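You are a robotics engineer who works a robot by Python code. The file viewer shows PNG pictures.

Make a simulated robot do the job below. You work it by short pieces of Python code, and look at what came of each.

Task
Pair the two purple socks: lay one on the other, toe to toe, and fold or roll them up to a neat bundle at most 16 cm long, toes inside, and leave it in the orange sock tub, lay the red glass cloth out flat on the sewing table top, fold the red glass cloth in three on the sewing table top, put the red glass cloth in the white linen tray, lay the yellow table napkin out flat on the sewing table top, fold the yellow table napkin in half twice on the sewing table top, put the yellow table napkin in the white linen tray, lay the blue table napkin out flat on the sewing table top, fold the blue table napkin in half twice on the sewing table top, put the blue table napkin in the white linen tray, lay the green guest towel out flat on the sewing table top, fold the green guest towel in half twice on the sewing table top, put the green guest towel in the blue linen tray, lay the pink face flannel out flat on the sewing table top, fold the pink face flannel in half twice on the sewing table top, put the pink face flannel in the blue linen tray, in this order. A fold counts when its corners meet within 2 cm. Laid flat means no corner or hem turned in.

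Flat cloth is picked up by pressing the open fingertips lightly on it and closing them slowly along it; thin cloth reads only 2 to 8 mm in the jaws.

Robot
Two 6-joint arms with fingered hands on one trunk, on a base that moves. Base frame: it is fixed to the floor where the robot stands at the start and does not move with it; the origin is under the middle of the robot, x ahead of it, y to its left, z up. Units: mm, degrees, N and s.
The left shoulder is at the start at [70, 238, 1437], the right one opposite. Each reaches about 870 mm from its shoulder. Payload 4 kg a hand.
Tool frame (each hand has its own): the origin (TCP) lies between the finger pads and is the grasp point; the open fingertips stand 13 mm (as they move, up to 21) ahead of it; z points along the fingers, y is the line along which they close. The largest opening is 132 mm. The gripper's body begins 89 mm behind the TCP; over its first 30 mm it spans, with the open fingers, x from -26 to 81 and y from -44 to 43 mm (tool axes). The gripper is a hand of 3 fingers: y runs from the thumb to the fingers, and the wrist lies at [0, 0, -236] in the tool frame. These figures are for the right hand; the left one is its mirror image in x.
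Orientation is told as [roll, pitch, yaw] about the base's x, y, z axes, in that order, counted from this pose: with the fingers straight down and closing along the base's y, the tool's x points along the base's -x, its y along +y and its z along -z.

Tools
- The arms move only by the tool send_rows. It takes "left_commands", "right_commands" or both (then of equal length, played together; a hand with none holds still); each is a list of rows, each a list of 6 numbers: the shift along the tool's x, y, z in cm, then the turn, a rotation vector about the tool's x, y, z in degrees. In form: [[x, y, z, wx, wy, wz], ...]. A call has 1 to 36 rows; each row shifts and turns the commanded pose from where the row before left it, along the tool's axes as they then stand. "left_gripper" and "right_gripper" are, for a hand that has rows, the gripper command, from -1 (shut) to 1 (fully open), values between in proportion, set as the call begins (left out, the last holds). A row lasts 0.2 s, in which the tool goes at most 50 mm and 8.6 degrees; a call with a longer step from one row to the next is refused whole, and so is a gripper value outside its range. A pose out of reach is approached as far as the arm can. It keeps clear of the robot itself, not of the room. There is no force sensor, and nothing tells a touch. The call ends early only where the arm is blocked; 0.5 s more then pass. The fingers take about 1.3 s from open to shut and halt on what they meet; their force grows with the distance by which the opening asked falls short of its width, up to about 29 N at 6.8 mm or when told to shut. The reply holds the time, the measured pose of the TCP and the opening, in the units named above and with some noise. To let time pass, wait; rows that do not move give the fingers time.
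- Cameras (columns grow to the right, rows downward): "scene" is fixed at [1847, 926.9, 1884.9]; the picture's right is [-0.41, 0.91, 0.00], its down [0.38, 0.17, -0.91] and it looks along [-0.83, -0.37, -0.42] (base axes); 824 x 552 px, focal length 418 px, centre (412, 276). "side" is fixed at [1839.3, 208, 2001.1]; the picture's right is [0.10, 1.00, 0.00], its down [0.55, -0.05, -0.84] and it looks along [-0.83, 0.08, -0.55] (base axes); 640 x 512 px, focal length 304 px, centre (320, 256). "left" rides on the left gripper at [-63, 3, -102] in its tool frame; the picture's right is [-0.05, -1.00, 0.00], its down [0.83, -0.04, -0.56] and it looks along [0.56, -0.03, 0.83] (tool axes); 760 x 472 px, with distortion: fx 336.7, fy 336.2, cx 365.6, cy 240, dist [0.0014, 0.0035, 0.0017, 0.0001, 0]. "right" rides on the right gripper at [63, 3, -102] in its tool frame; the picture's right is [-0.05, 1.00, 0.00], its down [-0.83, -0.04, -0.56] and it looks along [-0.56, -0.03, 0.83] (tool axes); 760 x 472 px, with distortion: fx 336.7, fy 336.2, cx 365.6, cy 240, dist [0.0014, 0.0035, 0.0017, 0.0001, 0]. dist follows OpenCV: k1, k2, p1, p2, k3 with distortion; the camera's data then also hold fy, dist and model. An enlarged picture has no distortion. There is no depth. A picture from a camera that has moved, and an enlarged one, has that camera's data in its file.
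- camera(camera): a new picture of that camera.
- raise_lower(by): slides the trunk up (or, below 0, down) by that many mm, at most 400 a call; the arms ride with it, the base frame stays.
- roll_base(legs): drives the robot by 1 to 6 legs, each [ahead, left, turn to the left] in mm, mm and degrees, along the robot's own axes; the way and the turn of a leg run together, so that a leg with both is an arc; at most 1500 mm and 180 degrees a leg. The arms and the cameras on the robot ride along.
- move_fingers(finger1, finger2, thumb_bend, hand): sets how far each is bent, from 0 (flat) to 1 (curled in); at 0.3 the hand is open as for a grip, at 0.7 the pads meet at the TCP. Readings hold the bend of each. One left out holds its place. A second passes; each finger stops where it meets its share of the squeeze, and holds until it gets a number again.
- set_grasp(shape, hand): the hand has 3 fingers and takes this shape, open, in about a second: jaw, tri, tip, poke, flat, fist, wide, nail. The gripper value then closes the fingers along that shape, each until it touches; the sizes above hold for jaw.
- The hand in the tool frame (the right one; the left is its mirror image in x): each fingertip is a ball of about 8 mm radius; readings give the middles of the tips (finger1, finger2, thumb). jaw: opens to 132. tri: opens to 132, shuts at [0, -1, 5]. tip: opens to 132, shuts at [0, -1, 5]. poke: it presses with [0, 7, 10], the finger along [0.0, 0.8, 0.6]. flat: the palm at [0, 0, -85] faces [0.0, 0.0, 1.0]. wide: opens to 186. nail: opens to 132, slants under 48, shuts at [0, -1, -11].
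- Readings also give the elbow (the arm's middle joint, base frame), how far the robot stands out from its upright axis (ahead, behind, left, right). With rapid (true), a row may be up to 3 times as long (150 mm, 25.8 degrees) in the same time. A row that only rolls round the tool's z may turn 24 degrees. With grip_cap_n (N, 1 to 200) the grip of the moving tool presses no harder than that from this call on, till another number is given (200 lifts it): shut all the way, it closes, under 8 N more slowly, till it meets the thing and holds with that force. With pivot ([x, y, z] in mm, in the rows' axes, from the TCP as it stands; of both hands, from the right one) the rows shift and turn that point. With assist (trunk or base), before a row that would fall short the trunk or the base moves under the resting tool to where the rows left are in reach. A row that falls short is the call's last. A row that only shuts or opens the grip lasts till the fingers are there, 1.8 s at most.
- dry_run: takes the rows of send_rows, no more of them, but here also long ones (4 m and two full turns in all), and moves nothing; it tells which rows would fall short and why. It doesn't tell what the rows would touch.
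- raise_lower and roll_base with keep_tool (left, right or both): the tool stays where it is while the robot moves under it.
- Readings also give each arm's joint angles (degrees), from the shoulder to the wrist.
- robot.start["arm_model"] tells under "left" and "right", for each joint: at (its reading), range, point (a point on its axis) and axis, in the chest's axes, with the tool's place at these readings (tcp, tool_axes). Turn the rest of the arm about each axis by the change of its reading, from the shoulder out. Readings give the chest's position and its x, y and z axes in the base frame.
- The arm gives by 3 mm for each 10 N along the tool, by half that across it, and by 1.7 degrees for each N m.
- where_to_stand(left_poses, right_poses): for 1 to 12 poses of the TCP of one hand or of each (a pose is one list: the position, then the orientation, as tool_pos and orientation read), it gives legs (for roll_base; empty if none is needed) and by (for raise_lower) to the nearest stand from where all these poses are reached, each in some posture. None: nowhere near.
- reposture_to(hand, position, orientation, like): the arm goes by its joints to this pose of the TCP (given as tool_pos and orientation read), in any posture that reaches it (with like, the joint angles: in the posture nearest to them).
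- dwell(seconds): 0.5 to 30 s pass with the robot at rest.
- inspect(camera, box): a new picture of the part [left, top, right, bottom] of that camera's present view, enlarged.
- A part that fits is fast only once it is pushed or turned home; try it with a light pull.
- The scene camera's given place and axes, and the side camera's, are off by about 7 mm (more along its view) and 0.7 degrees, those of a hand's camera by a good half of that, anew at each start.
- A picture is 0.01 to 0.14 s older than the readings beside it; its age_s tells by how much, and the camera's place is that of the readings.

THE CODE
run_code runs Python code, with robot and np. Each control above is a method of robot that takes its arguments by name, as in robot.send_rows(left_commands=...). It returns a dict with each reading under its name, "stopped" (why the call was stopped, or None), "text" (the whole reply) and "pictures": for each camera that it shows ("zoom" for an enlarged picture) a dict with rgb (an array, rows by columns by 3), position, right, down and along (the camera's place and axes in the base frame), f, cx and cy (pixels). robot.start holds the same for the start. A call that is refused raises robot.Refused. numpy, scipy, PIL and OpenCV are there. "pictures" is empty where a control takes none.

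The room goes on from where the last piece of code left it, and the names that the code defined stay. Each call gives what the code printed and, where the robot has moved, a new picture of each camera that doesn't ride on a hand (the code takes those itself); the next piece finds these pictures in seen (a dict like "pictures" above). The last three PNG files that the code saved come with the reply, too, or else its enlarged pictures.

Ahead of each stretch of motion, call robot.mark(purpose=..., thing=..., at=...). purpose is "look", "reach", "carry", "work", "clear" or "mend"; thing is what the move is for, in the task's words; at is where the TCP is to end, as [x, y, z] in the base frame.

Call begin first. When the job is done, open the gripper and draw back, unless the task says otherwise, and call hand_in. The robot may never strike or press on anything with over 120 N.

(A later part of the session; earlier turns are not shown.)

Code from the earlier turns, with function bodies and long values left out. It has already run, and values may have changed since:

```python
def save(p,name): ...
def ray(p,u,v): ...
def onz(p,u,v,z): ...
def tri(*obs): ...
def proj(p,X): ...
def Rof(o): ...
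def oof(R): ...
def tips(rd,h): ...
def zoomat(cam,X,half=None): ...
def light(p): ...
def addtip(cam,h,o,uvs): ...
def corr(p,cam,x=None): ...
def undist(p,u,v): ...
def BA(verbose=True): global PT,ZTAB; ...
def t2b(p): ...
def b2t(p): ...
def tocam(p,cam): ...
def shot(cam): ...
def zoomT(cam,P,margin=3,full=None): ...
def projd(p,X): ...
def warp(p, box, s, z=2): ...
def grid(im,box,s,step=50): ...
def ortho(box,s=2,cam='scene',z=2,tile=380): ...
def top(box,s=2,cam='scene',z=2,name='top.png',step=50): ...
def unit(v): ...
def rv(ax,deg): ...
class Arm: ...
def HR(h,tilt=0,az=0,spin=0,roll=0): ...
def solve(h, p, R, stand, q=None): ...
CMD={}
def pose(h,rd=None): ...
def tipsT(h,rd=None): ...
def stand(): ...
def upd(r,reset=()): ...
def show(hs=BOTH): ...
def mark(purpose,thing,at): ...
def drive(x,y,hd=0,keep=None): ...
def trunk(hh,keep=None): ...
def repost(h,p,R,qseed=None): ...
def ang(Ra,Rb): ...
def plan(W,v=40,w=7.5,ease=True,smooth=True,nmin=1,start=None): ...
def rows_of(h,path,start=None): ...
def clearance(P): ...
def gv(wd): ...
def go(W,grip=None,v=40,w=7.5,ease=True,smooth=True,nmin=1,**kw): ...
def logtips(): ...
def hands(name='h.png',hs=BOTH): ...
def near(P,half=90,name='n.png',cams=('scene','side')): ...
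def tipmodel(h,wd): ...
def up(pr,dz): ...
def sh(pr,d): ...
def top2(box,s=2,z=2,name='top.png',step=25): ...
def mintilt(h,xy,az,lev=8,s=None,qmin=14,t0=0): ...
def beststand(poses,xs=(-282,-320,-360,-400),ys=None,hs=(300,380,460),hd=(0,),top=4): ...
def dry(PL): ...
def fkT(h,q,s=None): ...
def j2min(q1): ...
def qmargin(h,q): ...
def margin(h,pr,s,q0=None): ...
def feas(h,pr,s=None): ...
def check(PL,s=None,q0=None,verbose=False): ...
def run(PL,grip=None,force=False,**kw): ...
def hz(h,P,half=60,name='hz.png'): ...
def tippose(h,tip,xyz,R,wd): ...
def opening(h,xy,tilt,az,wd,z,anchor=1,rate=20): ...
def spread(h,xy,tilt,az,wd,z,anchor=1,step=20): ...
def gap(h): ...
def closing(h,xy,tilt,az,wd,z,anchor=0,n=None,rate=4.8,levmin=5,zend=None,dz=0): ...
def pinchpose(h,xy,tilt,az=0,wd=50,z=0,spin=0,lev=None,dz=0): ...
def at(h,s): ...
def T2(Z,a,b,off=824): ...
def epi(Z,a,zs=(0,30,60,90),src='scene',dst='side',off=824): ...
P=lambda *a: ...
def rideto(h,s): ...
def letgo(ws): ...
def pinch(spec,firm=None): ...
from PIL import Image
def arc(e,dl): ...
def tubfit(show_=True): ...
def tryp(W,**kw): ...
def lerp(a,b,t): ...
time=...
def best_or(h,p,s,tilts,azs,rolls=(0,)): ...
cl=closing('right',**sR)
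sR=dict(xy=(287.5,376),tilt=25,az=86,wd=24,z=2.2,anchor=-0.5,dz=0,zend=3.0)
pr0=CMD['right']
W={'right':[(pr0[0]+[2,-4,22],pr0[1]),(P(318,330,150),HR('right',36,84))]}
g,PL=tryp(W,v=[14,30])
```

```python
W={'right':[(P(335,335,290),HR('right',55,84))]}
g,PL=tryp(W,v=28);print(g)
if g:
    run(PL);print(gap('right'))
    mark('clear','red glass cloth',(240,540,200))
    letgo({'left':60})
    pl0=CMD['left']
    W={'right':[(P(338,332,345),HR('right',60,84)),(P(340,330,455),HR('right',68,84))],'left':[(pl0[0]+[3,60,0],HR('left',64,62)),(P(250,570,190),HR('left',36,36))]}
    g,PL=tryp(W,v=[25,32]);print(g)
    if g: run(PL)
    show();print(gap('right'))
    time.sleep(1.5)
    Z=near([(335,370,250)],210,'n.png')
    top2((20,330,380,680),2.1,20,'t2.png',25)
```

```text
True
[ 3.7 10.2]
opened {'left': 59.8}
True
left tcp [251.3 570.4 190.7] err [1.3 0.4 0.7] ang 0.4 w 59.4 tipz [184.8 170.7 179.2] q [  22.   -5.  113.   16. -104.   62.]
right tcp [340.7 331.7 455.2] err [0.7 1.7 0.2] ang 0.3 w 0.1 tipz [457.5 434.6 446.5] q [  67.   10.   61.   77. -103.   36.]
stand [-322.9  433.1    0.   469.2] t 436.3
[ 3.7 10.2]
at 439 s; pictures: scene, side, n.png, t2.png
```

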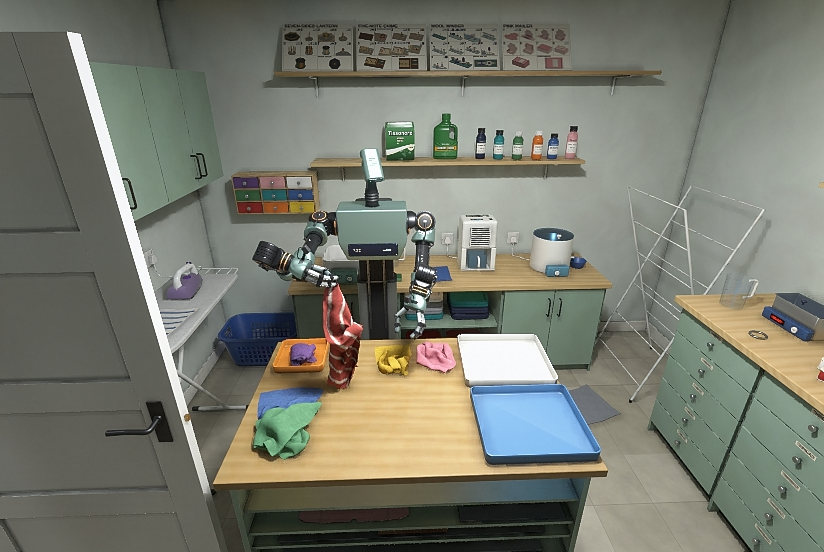

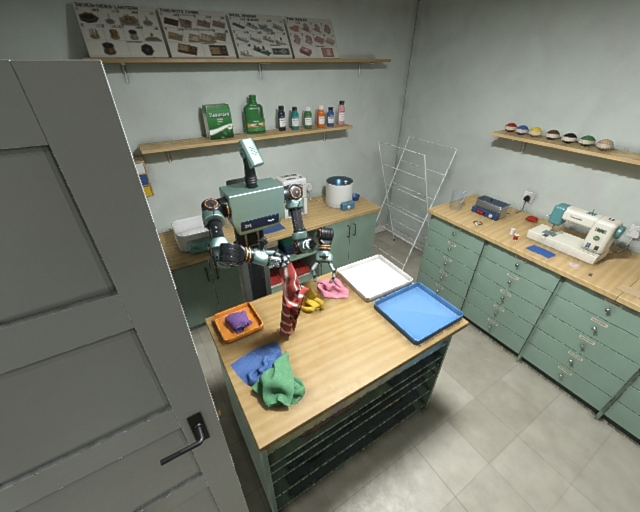

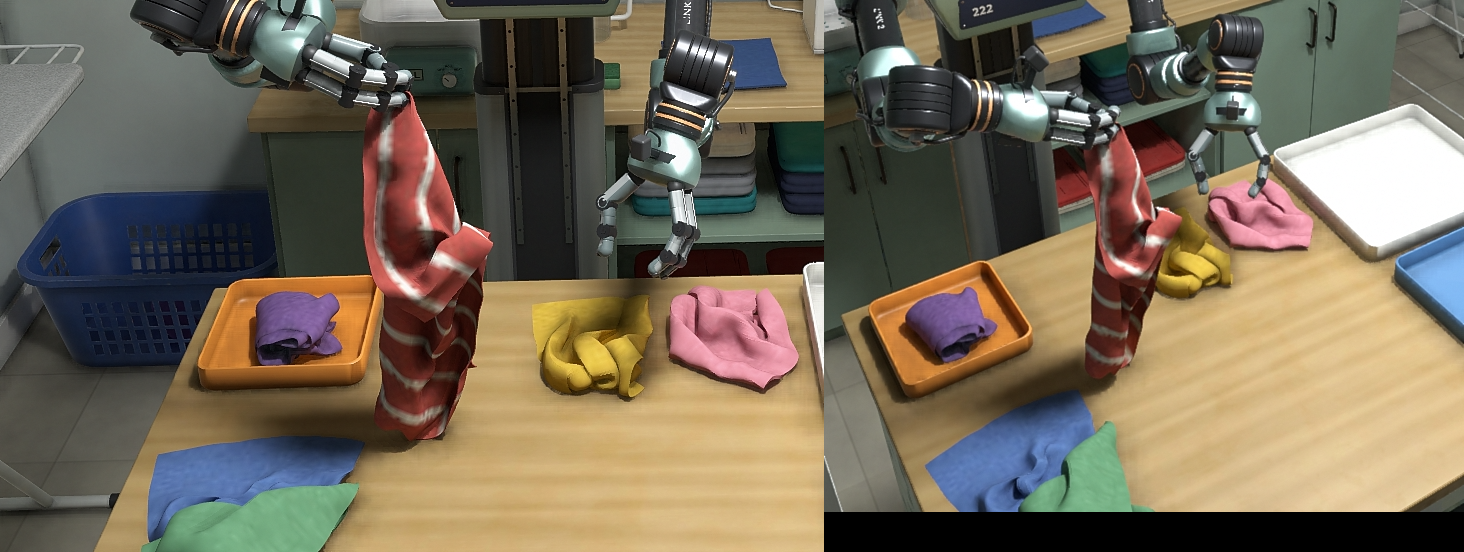

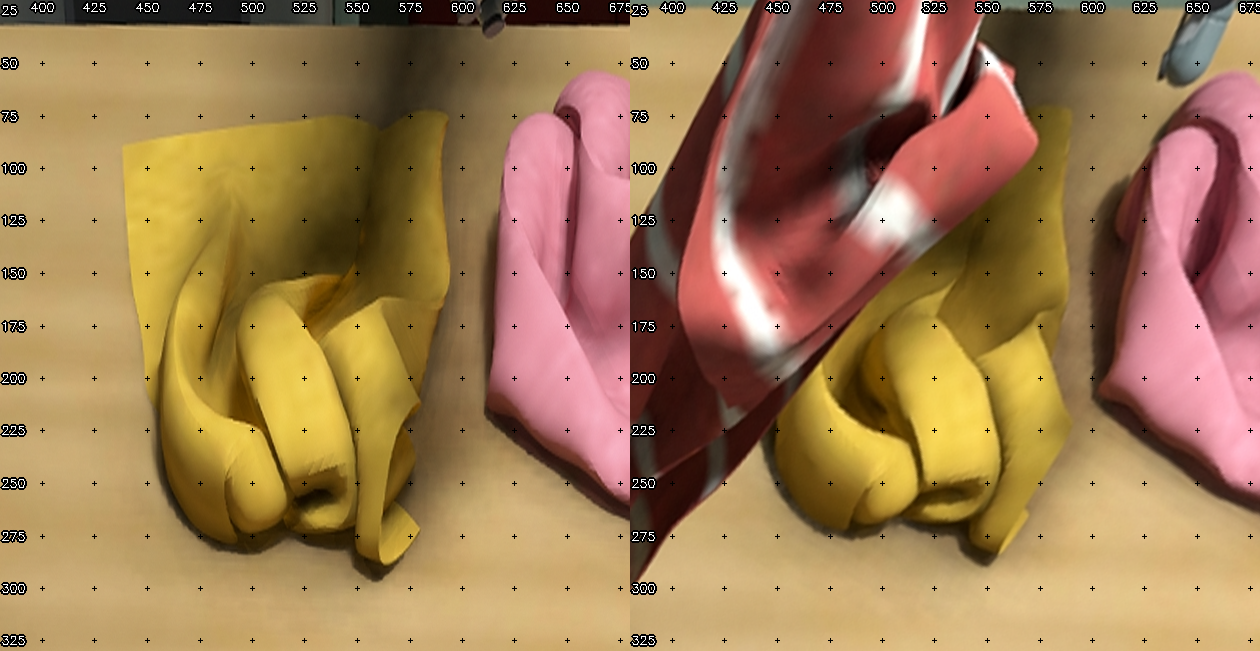

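```python
Z=near([(350,385,270)],75,'n.png')
Z2=near([(335,360,120)],110,'n2.png')
hands(name='h.png')
```

```text
at 441 s; pictures: n.png, n2.png, h.png
```

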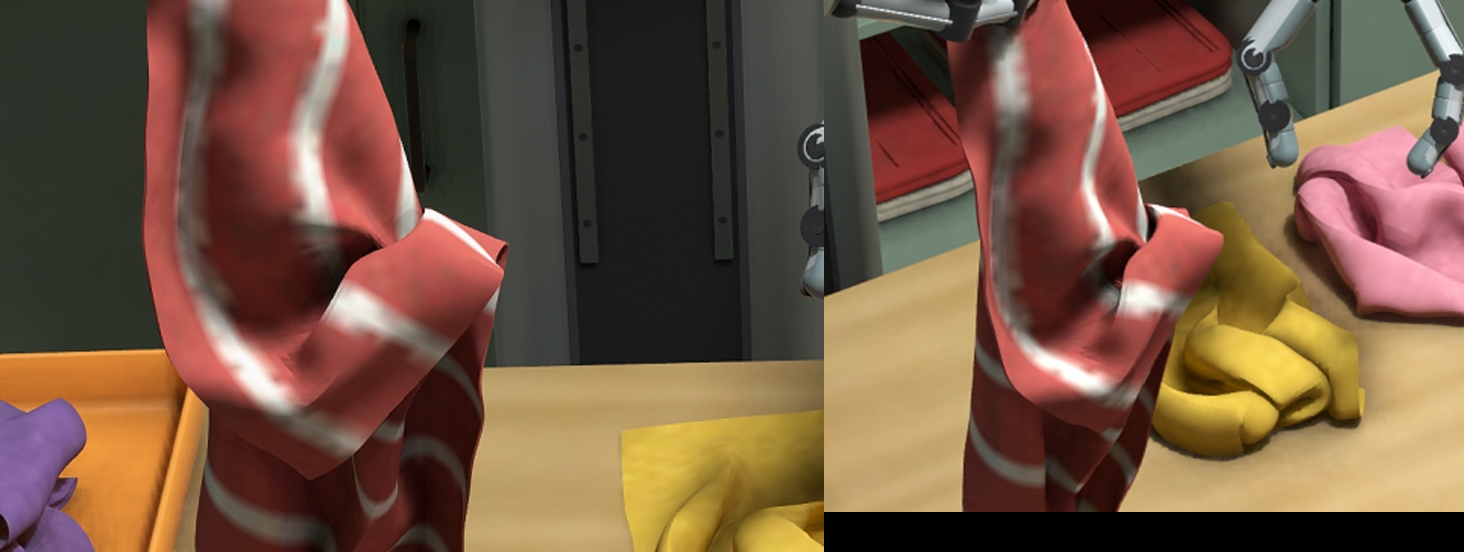

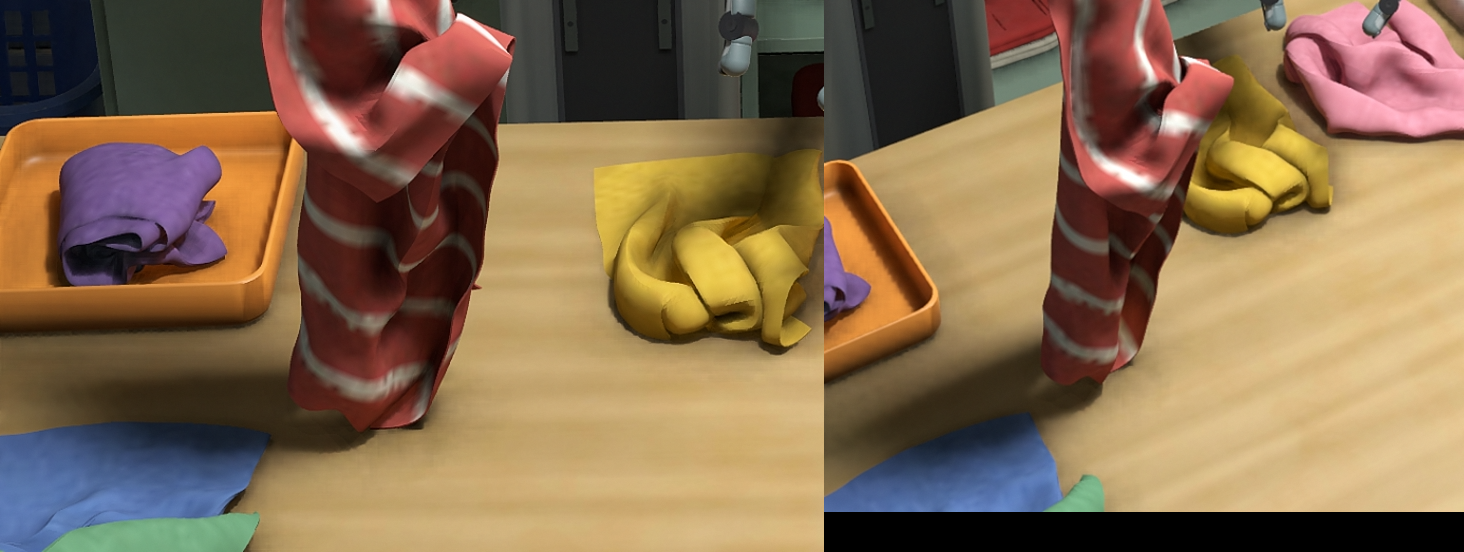

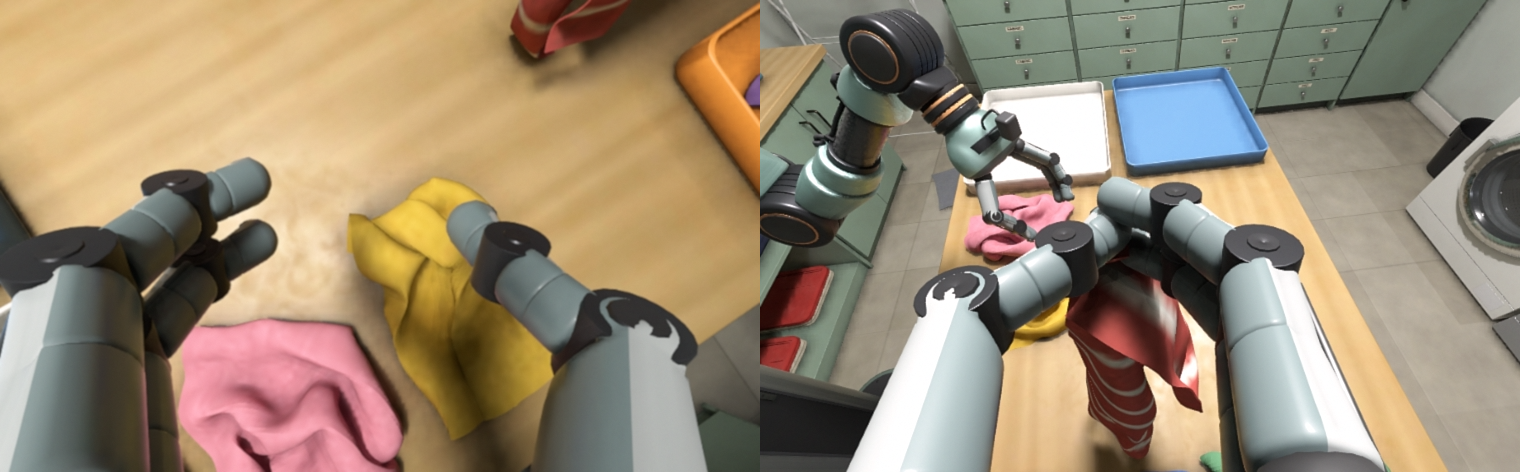

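```python
sY=dict(xy=(222,527),tilt=25,az=45,wd=56,z=9,anchor=0,zend=7)
aY=at('left',sY)
print(feas('left',aY),feas('left',up(aY,50)))
for p_,t,a in (((300,640,270),50,25),((330,700,225),48,15),((480,705,50),48,10),((470,705,45),42,10)):
    print(p_,feas('left',(P(*p_),HR('left',t,a))))
mark('reach','yellow table napkin',aY[0])
g,PL=tryp({'left':[up(aY,55),aY]},v=[35,20]);print(g)
if g:
    run(PL);show(('left',))
    pinch({'left':sY})
    Z=near([(222,527,20)],80,'n.png')
```

```text
(0.0, -6, 149, [10, -16, 97, -1, -86, 44]) (0.0, -8, 168, [13, -18, 103, -3, -95, 44])
(300, 640, 270) (0.0, 24, 167, [26, 12, 114, 30, -90, 79])
(330, 700, 225) (0.0, 28, 172, [25, 17, 105, 27, -82, 83])
(480, 705, 50) (0.0, 24, 153, [48, 6, 35, 23, -37, 64])
(470, 705, 45) (0.0, 24, 166, [49, 6, 34, 19, -43, 68])
left rows 8 ikerr 0.0 clear 149 maxdq 5 min|q5| 86 margins [ 76.  -8.  32. 151.  12. 112.] q [ 10. -16.  97.  -1. -86.  44.]
left hand would fall short: row 2, 3, 4, 5, 6, 7, 8 (row 2: the arm would meet the robot's body; short by 16.0 mm and 2.0 degrees; no clear posture reaches the last pose from here; it does with the base -100.0 mm ahead and 0.0 to the left; it does with the too
False
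at 441 s; pictures: scene, side
```

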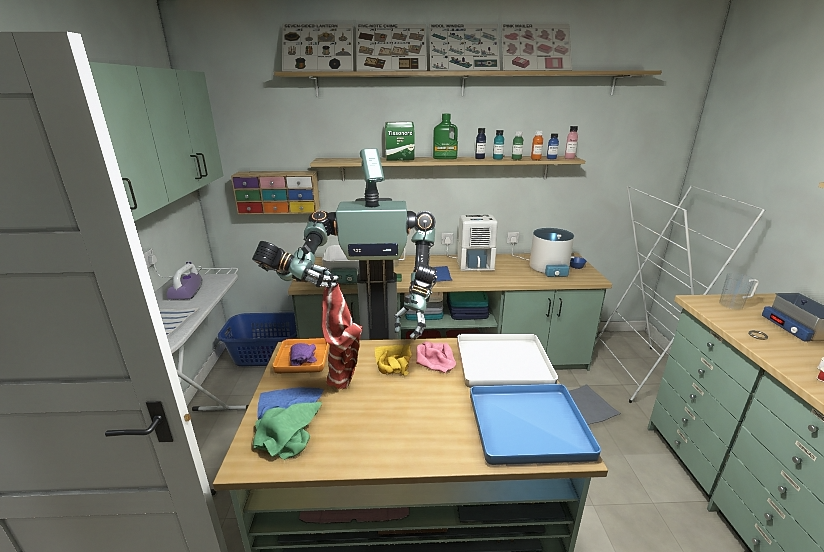

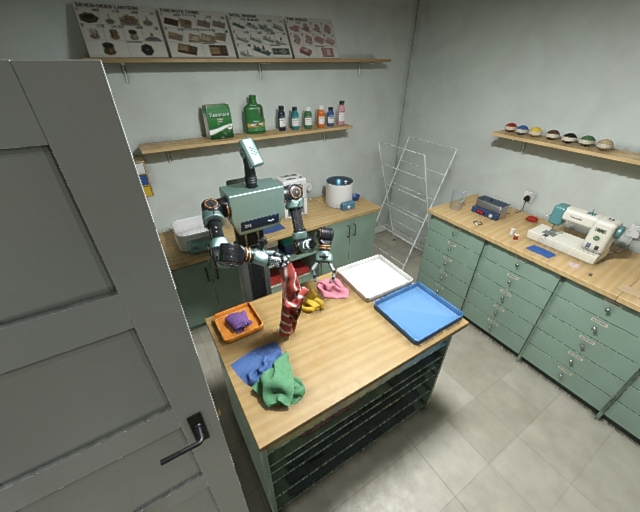

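```python
sY=dict(xy=(234,542),tilt=31,az=68,wd=54,z=8,anchor=0,zend=6,dz=-3)
aY=at('left',sY)
print(feas('left',aY),feas('left',up(aY,50)),feas('left',closing('left',**sY)[-1]))
g,PL=tryp({'left':[(aY[0]+[4,14,58],aY[1]),aY]},v=[35,20]);print(g)
if g:
    run(PL);show(('left',))
    pinch({'left':sY})
    Z=near([(222,527,20)],80,'n.png')
```

```text
(0.0, 7, 137, [17, -3, 88, 25, -89, 25]) (0.0, 7, 152, [19, -3, 94, 25, -97, 28]) (0.0, 3, 134, [9, -6, 96, 18, -80, 18])
True
left tcp [233.3 542.6  22. ] err [-0.1 -1.7  0.4] ang 0.3 w 59.4 tipz [17.3  4.9  7.9] q [ 16.  -3.  89.  24. -90.  25.]
stand [-322.7  433.3    0.   469.2] t 443.1
gaps {'left': array([13. , 13.2])}
at 447 s; pictures: scene, side, n.png
```

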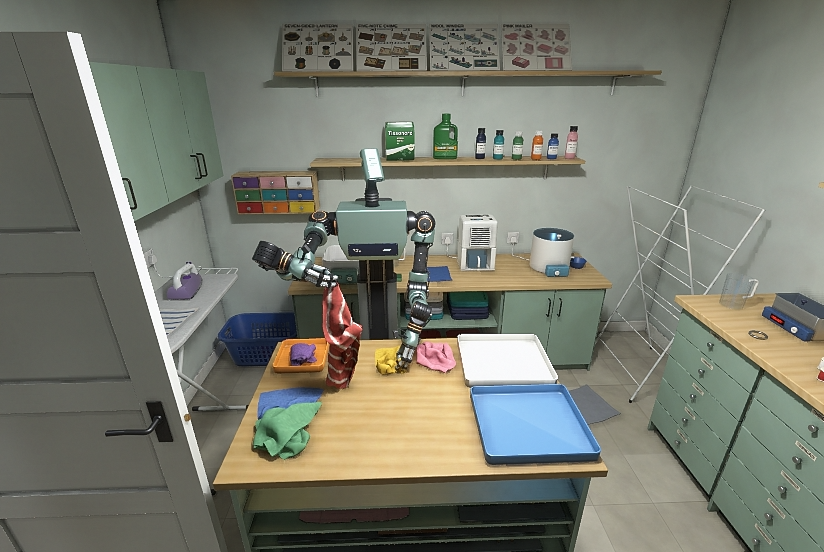

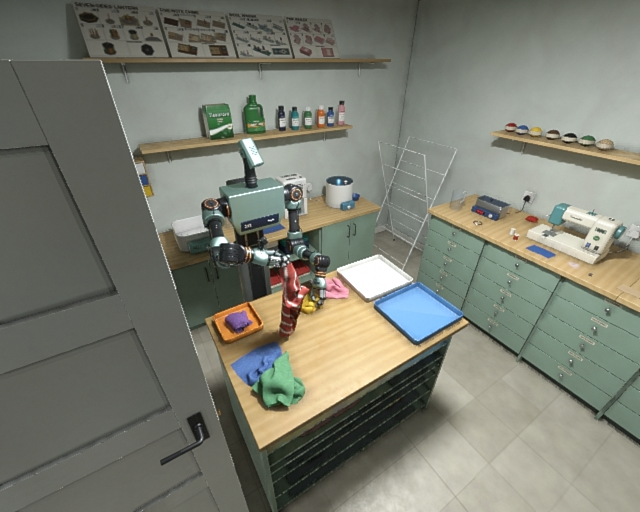

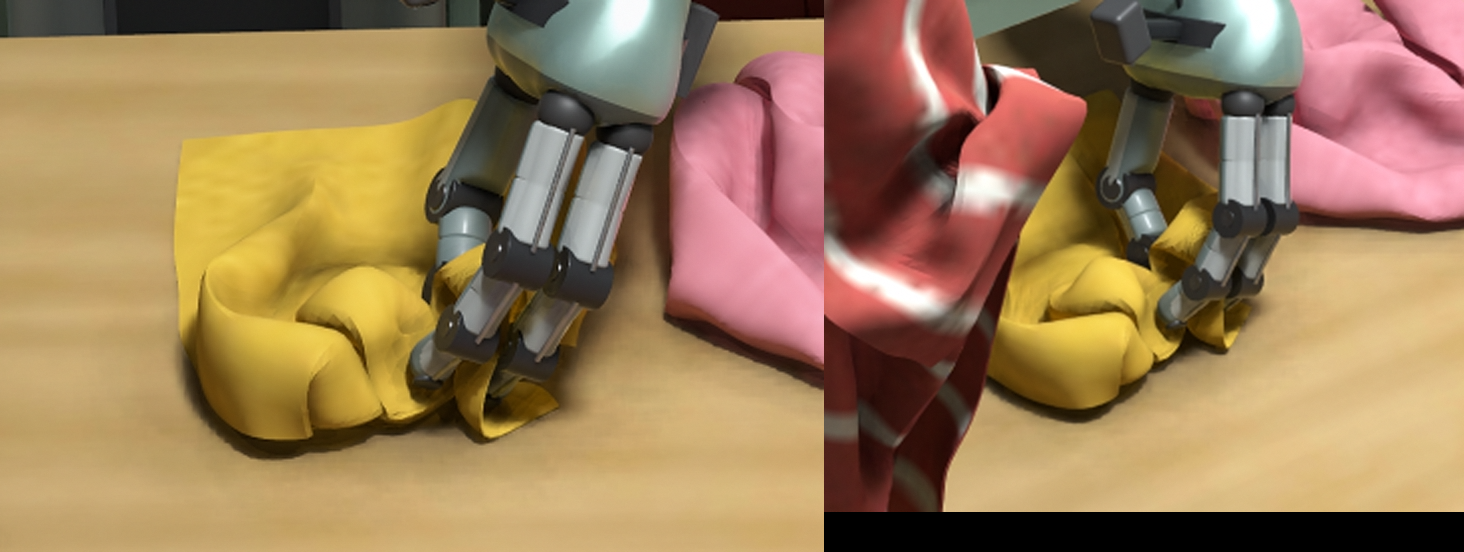

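```python
pl0=CMD['left']
W={'left':[(pl0[0]+[0,12,50],HR('left',34,66,0,6)),(P(245,585,200),HR('left',48,56)),(P(290,660,310),HR('left',56,42)),(P(325,715,315),HR('left',56,34))]}
g,PL=tryp(W,v=[22,36,36,30]);print(g)
if g:
    mark('carry','yellow table napkin',(470,705,45))
    run(PL);show(('left',));print(gap('left'))
    time.sleep(1.0)
    Z=near([(325,700,170)],170,'n.png')
```

```text
True
left tcp [326.4 714.8 316.5] err [ 1.4 -0.2  1.5] ang 0.3 w 0.0 tipz [315.2 295.5 305.9] q [ 32.  33. 103.  60. -79.  71.]
stand [-322.4  433.3    0.   470.4] t 450.7
[13.  13.2]
at 452 s; pictures: scene, side, n.png
```

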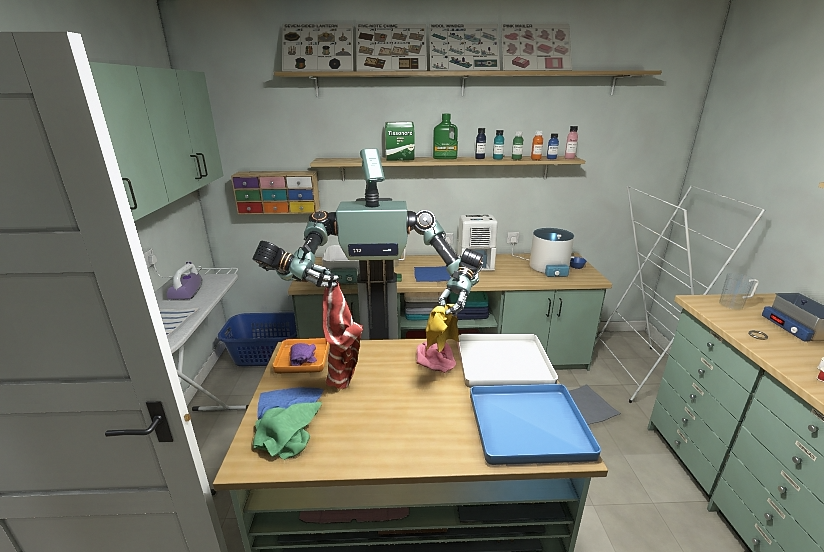

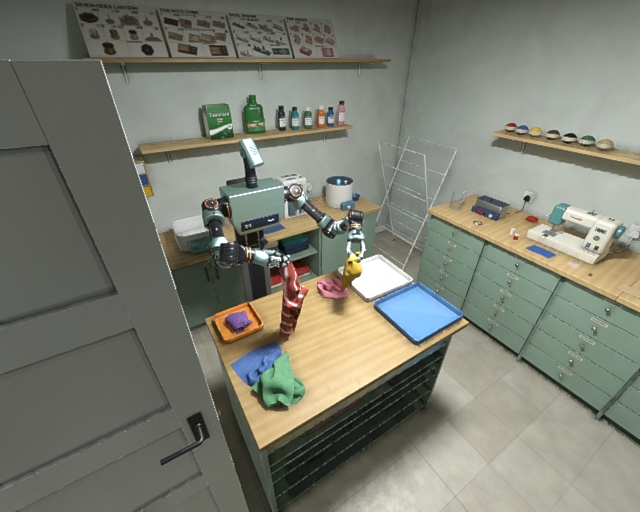

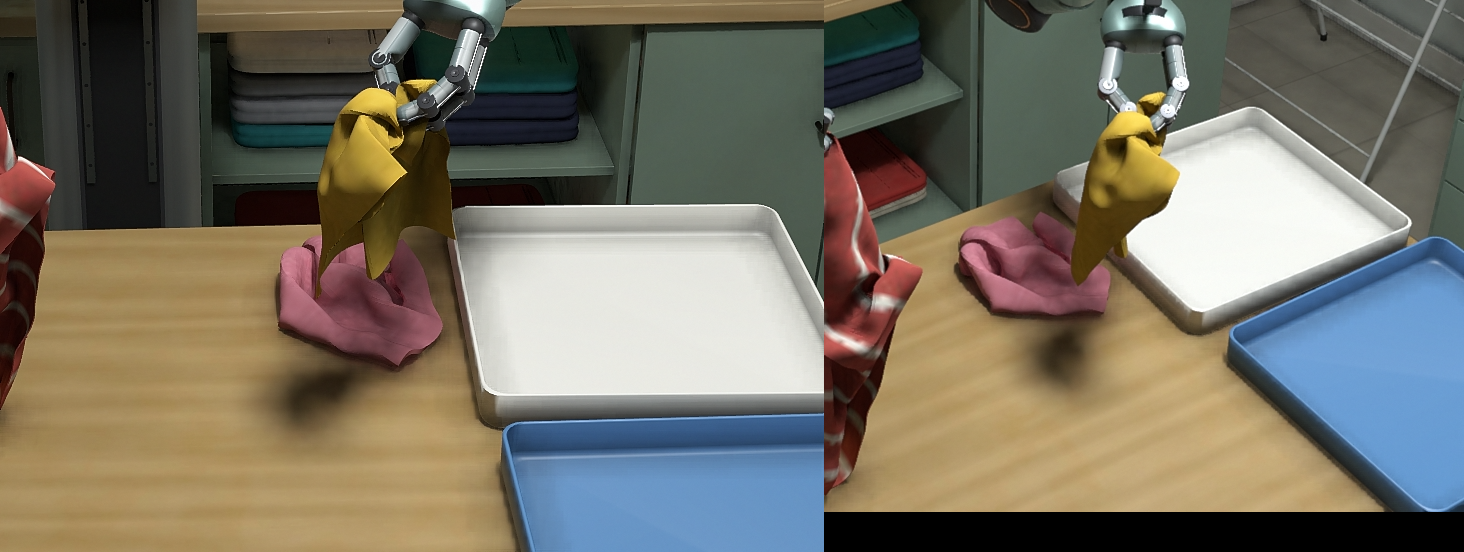

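```python
W={'left':[(P(332,712,235),HR('left',52,32)),(P(365,710,175),HR('left',50,28)),(P(430,708,100),HR('left',47,20)),(P(478,706,40),HR('left',45,14))]}
g,PL=tryp(W,v=[30,24,28,24]);print(g)
if g:
    run(PL)
    mark('clear','yellow table napkin',(420,690,160))
    letgo({'left':62})
    pl0=CMD['left']
    go({'left':[(pl0[0]+[-6,2,45],pl0[1]),(P(410,650,170),HR('left',58,48))]},v=[22,36])
    show();print(gap('right'))
    top2((230,600,560,830),1.9,15,'t2.png',50)
    Z=near([(350,385,260)],85,'n.png')
    hands(hs=('left',),name='h.png')
```

```text
True
opened {'left': 62.2}
left tcp [412.7 650.2 168.9] err [ 2.7  0.2 -1.1] ang 0.4 w 62.3 tipz [168.8 147.4 158.5] q [ 40.  15.  64.  59. -70.  32.]
right tcp [340.  331.9 455.2] err [0.  1.9 0.2] ang 0.3 w 0.1 tipz [457.5 434.6 446.5] q [  67.   10.   61.   77. -103.   36.]
stand [-320.8  432.9    0.   470.1] t 462.4
[ 3.7 10.2]
at 462 s; pictures: scene, side, t2.png, n.png, h.png
```

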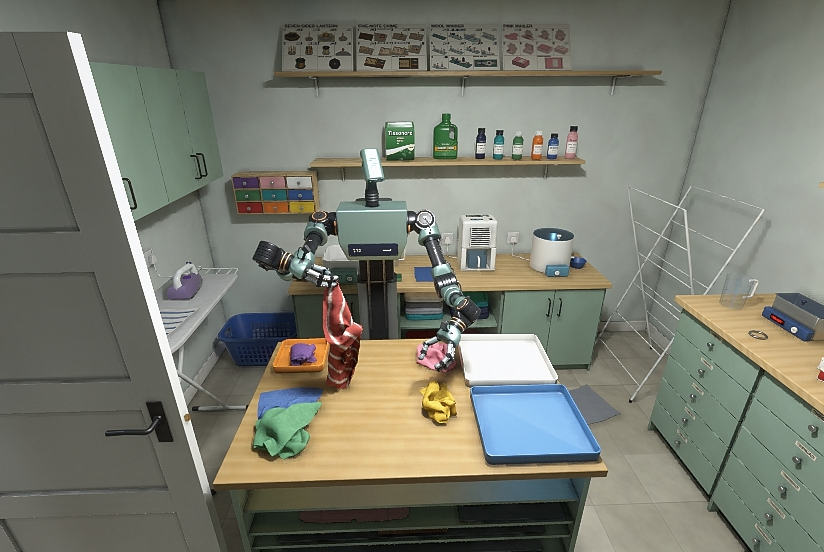

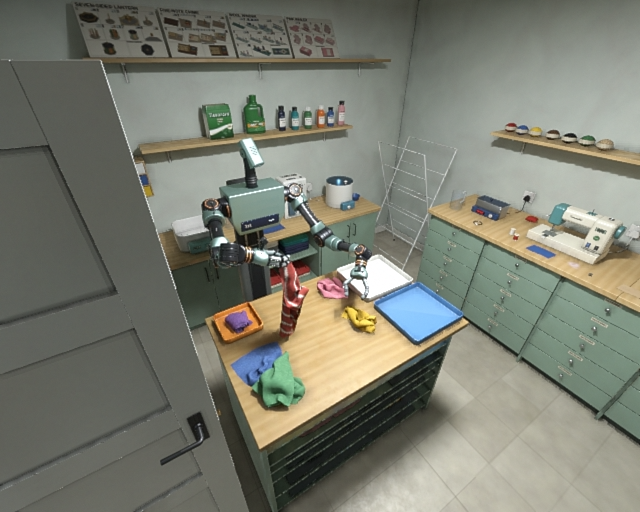

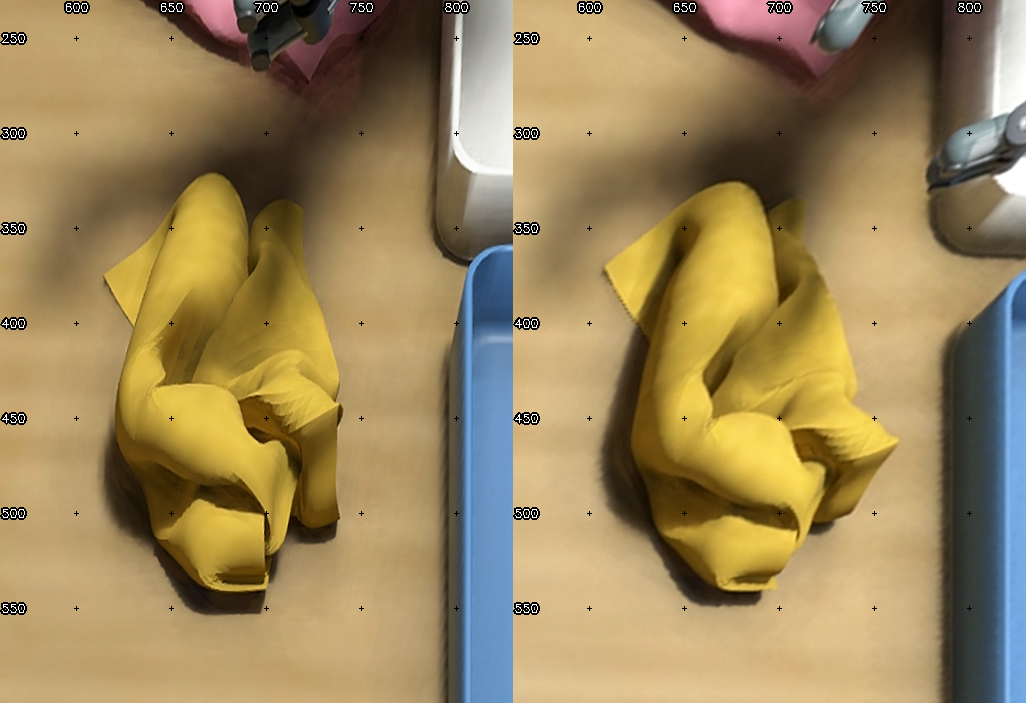

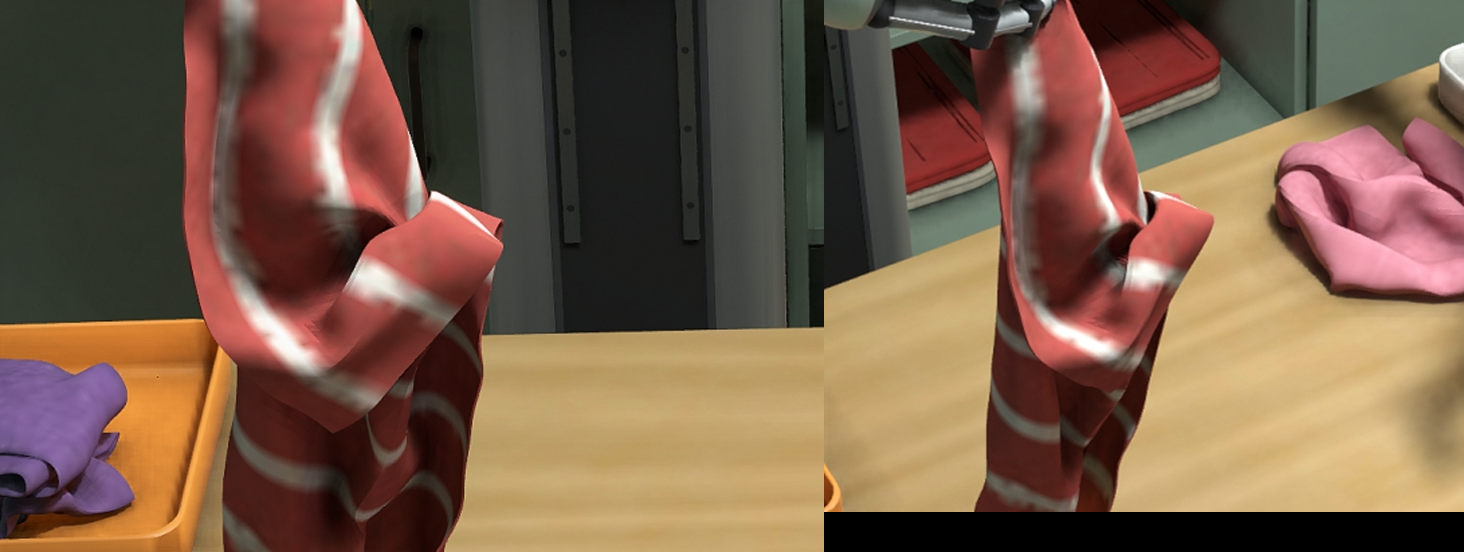

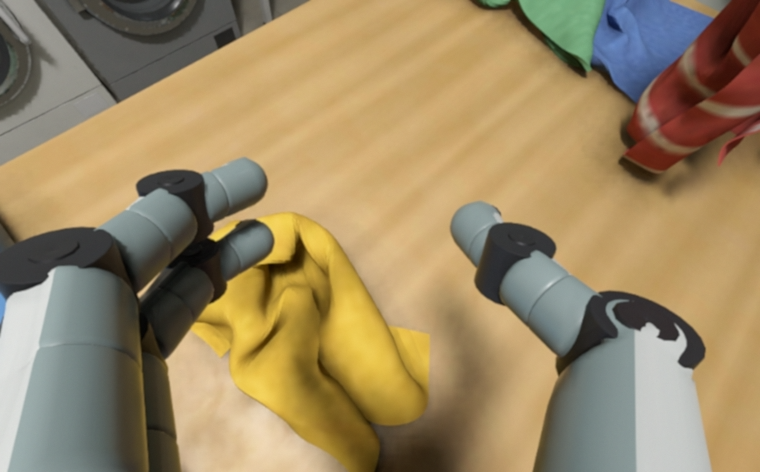

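```python
Z=near([(365,352,255)],35,'n.png')
Rr=shot('right')
Image.fromarray(Rr['rgb']).save('h.png')
```

```text
at 462 s; pictures: n.png, h.png
```

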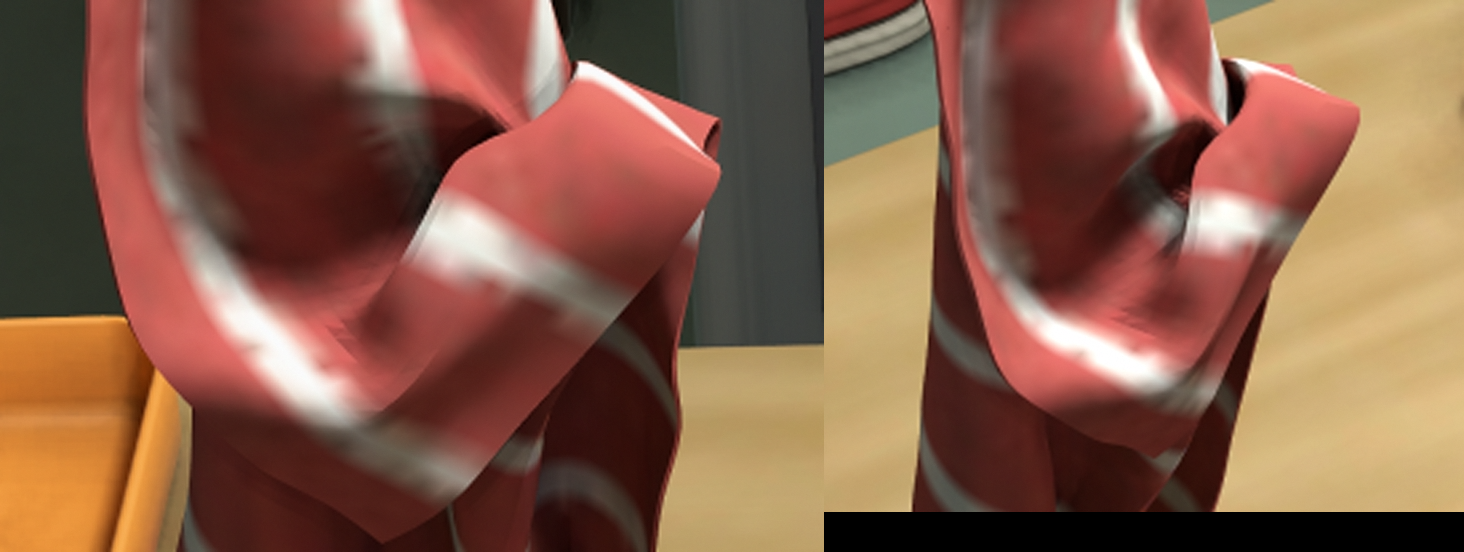

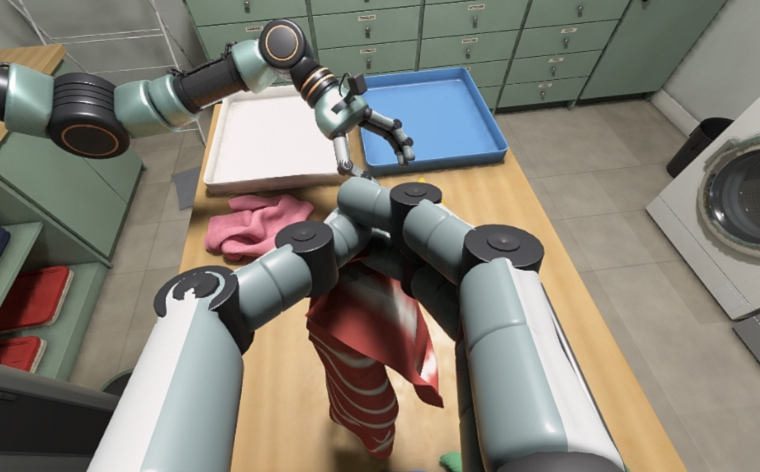

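```python
for n,a,b in (('corner',(385,542),(1160,458)),('side s1',(462,492),(1200,412)),('side s2',(622,312),(1292,238)),('end bend',(185,400),(1022,396)),('s1 mid',(335,412),(1160,385)),('hitch',(718,168),(1358,110))):
    print(n,T2(Z,a,b))
print(epi(Z,(385,542),zs=(200,215,230,245,260)))
```

```text
corner (array([385.7, 343.1, 199.6]), [0.2, 0.2])
side s1 (array([380.4, 359. , 206.8]), [1.6, 1.6])
side s2 (array([370. , 395.4, 245.8]), [1.1, 1.1])
end bend (array([383.2, 303.5, 237.6]), [1.7, 1.7])
s1 mid (array([400.5, 337. , 242.3]), [0.7, 0.7])
hitch (array([368.8, 418. , 281.1]), [0.8, 0.8])
[(200, [1161.0, 457.0]), (215, [1209.0, 460.0]), (230, [1258.0, 463.0]), (245, [1309.0, 466.0]), (260, [1361.0, 469.0])]
at 462 s; pictures: none, as the robot has not moved
```

```python
rH=(P(232,362,485),HR('right',72,84))
dd=rH[0]-CMD['right'][0]
tgt=P(391,343,223)+dd
RL=HR('left',92,86)
preL=(tgt+[-4,110,-4],RL)
print(feas('right',rH),feas('left',preL),feas('left',(tgt,RL)))
pr0=CMD['right'];pl0=CMD['left']
W={'right':[lerp(pr0,rH,.6),rH],'left':[(P(340,600,225),HR('left',76,68)),preL]}
g,PL=tryp(W,v=[22,22]);print(g,len(PL['left']))
if g:
    mark('reach','red glass cloth',tgt)
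    run(PL,grip={'left':30});show();print(gap('right'))
    time.sleep(2.0)
```

```text
(0.0, 14, 251, [53, 10, 95, 85, -101, 58]) (0.0, 20, 170, [33, 6, 65, 97, -88, 9]) (0.0, 7, 174, [35, -7, 64, 85, -83, 9])
True 12
left tcp [280.5 485.6 248.7] err [ 1.5  0.6 -0.3] ang 0.0 w 31.4 tipz [253.  228.8 240.2] q [ 34.   6.  66.  97. -88.   9.]
right tcp [230.4 363.2 484.2] err [-1.6  1.2 -0.8] ang 0.3 w 0.1 tipz [486.9 463.6 475.5] q [  53.   10.   96.   86. -101.   59.]
stand [-321.3  432.5    0.   470.1] t 465.4
[ 3.7 10.2]
at 465 s; pictures: scene, side
```

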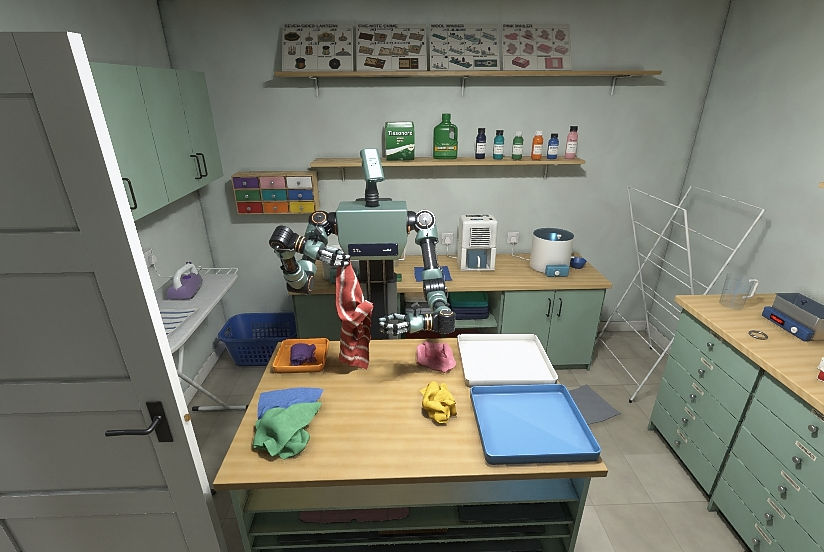

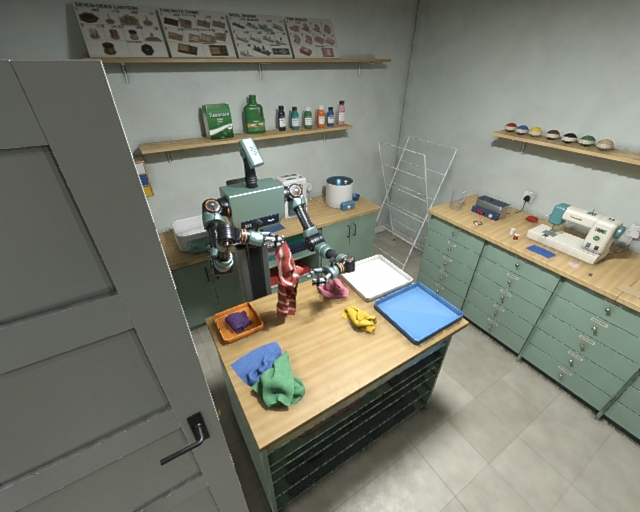

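```python
time.sleep(2.0)
Z=near([tgt+[-10,20,10]],55,'n.png')
hands(hs=('left',),name='h.png')
```

```text
at 469 s; pictures: n.png, h.png
```

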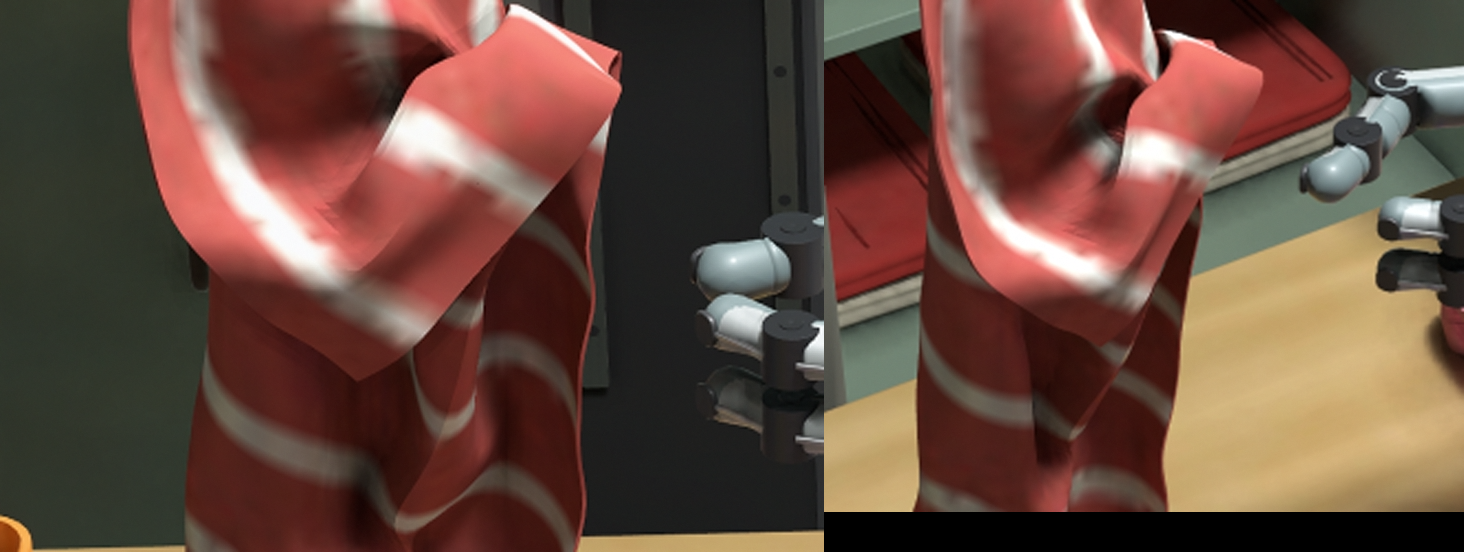

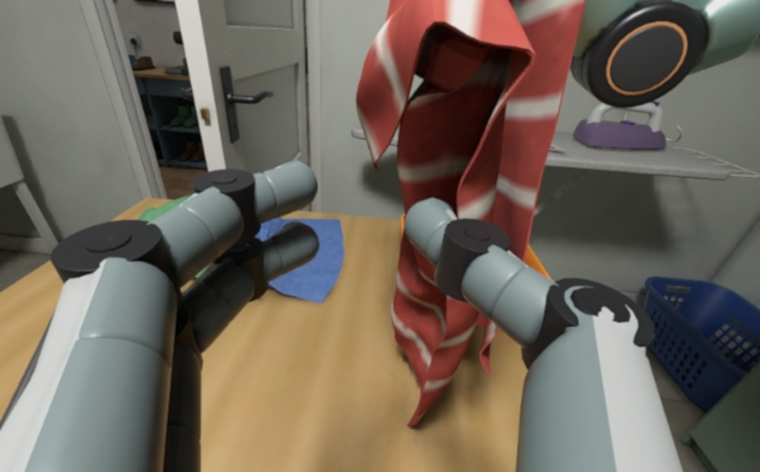

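```python
L=shot('left')
c=tri((Z['scene'],358,381),(Z['side'],1110-824,345),(L,375,166));print(c)
c2=T2(Z,(328,280),(1110,280));print(c2)
for uv,z in (((400,170),235),((400,120),270)):
    o,d=ray(L,*uv);print([ (o+d*(y-o[1])/d[1]).round() for y in (400,375,350)])
```

```text
(array([280. , 375.2, 234.1]), [1.9, 0.8, 2.6])
(array([292.2, 371.2, 272.2]), [0.4, 0.4])
[array([264., 400., 244.]), array([263., 375., 235.]), array([261., 350., 226.])]
[array([267., 400., 271.]), array([266., 375., 265.]), array([265., 350., 260.])]
at 470 s; pictures: none, as the robot has not moved
```

```python
RL=HR('left',95,86)
tL=P(283,379,253)
W={'left':[(P(281,430,222),RL),(P(282,390,218),RL),(P(283,380,232),RL),(tL,RL)]}
g,PL=tryp(W,v=[28,20,12,10]);print(g,len(PL['left']))
if g:
    run(PL,grip={'left':24},grip_cap_n=200);show(('left',))
    Z=near([tL],45,'n.png')
    hands(hs=('left',),name='h.png')
```

```text
True 9
left tcp [284.  376.5 252.6] err [ 1.  -2.5 -0.4] ang 0.3 w 22.4 tipz [256.6 232.5 244.5] q [ 34.  -7.  63.  88. -82.   7.]
stand [-322.8  433.4    0.   468.9] t 472.2
at 473 s; pictures: scene, side, n.png, h.png
```

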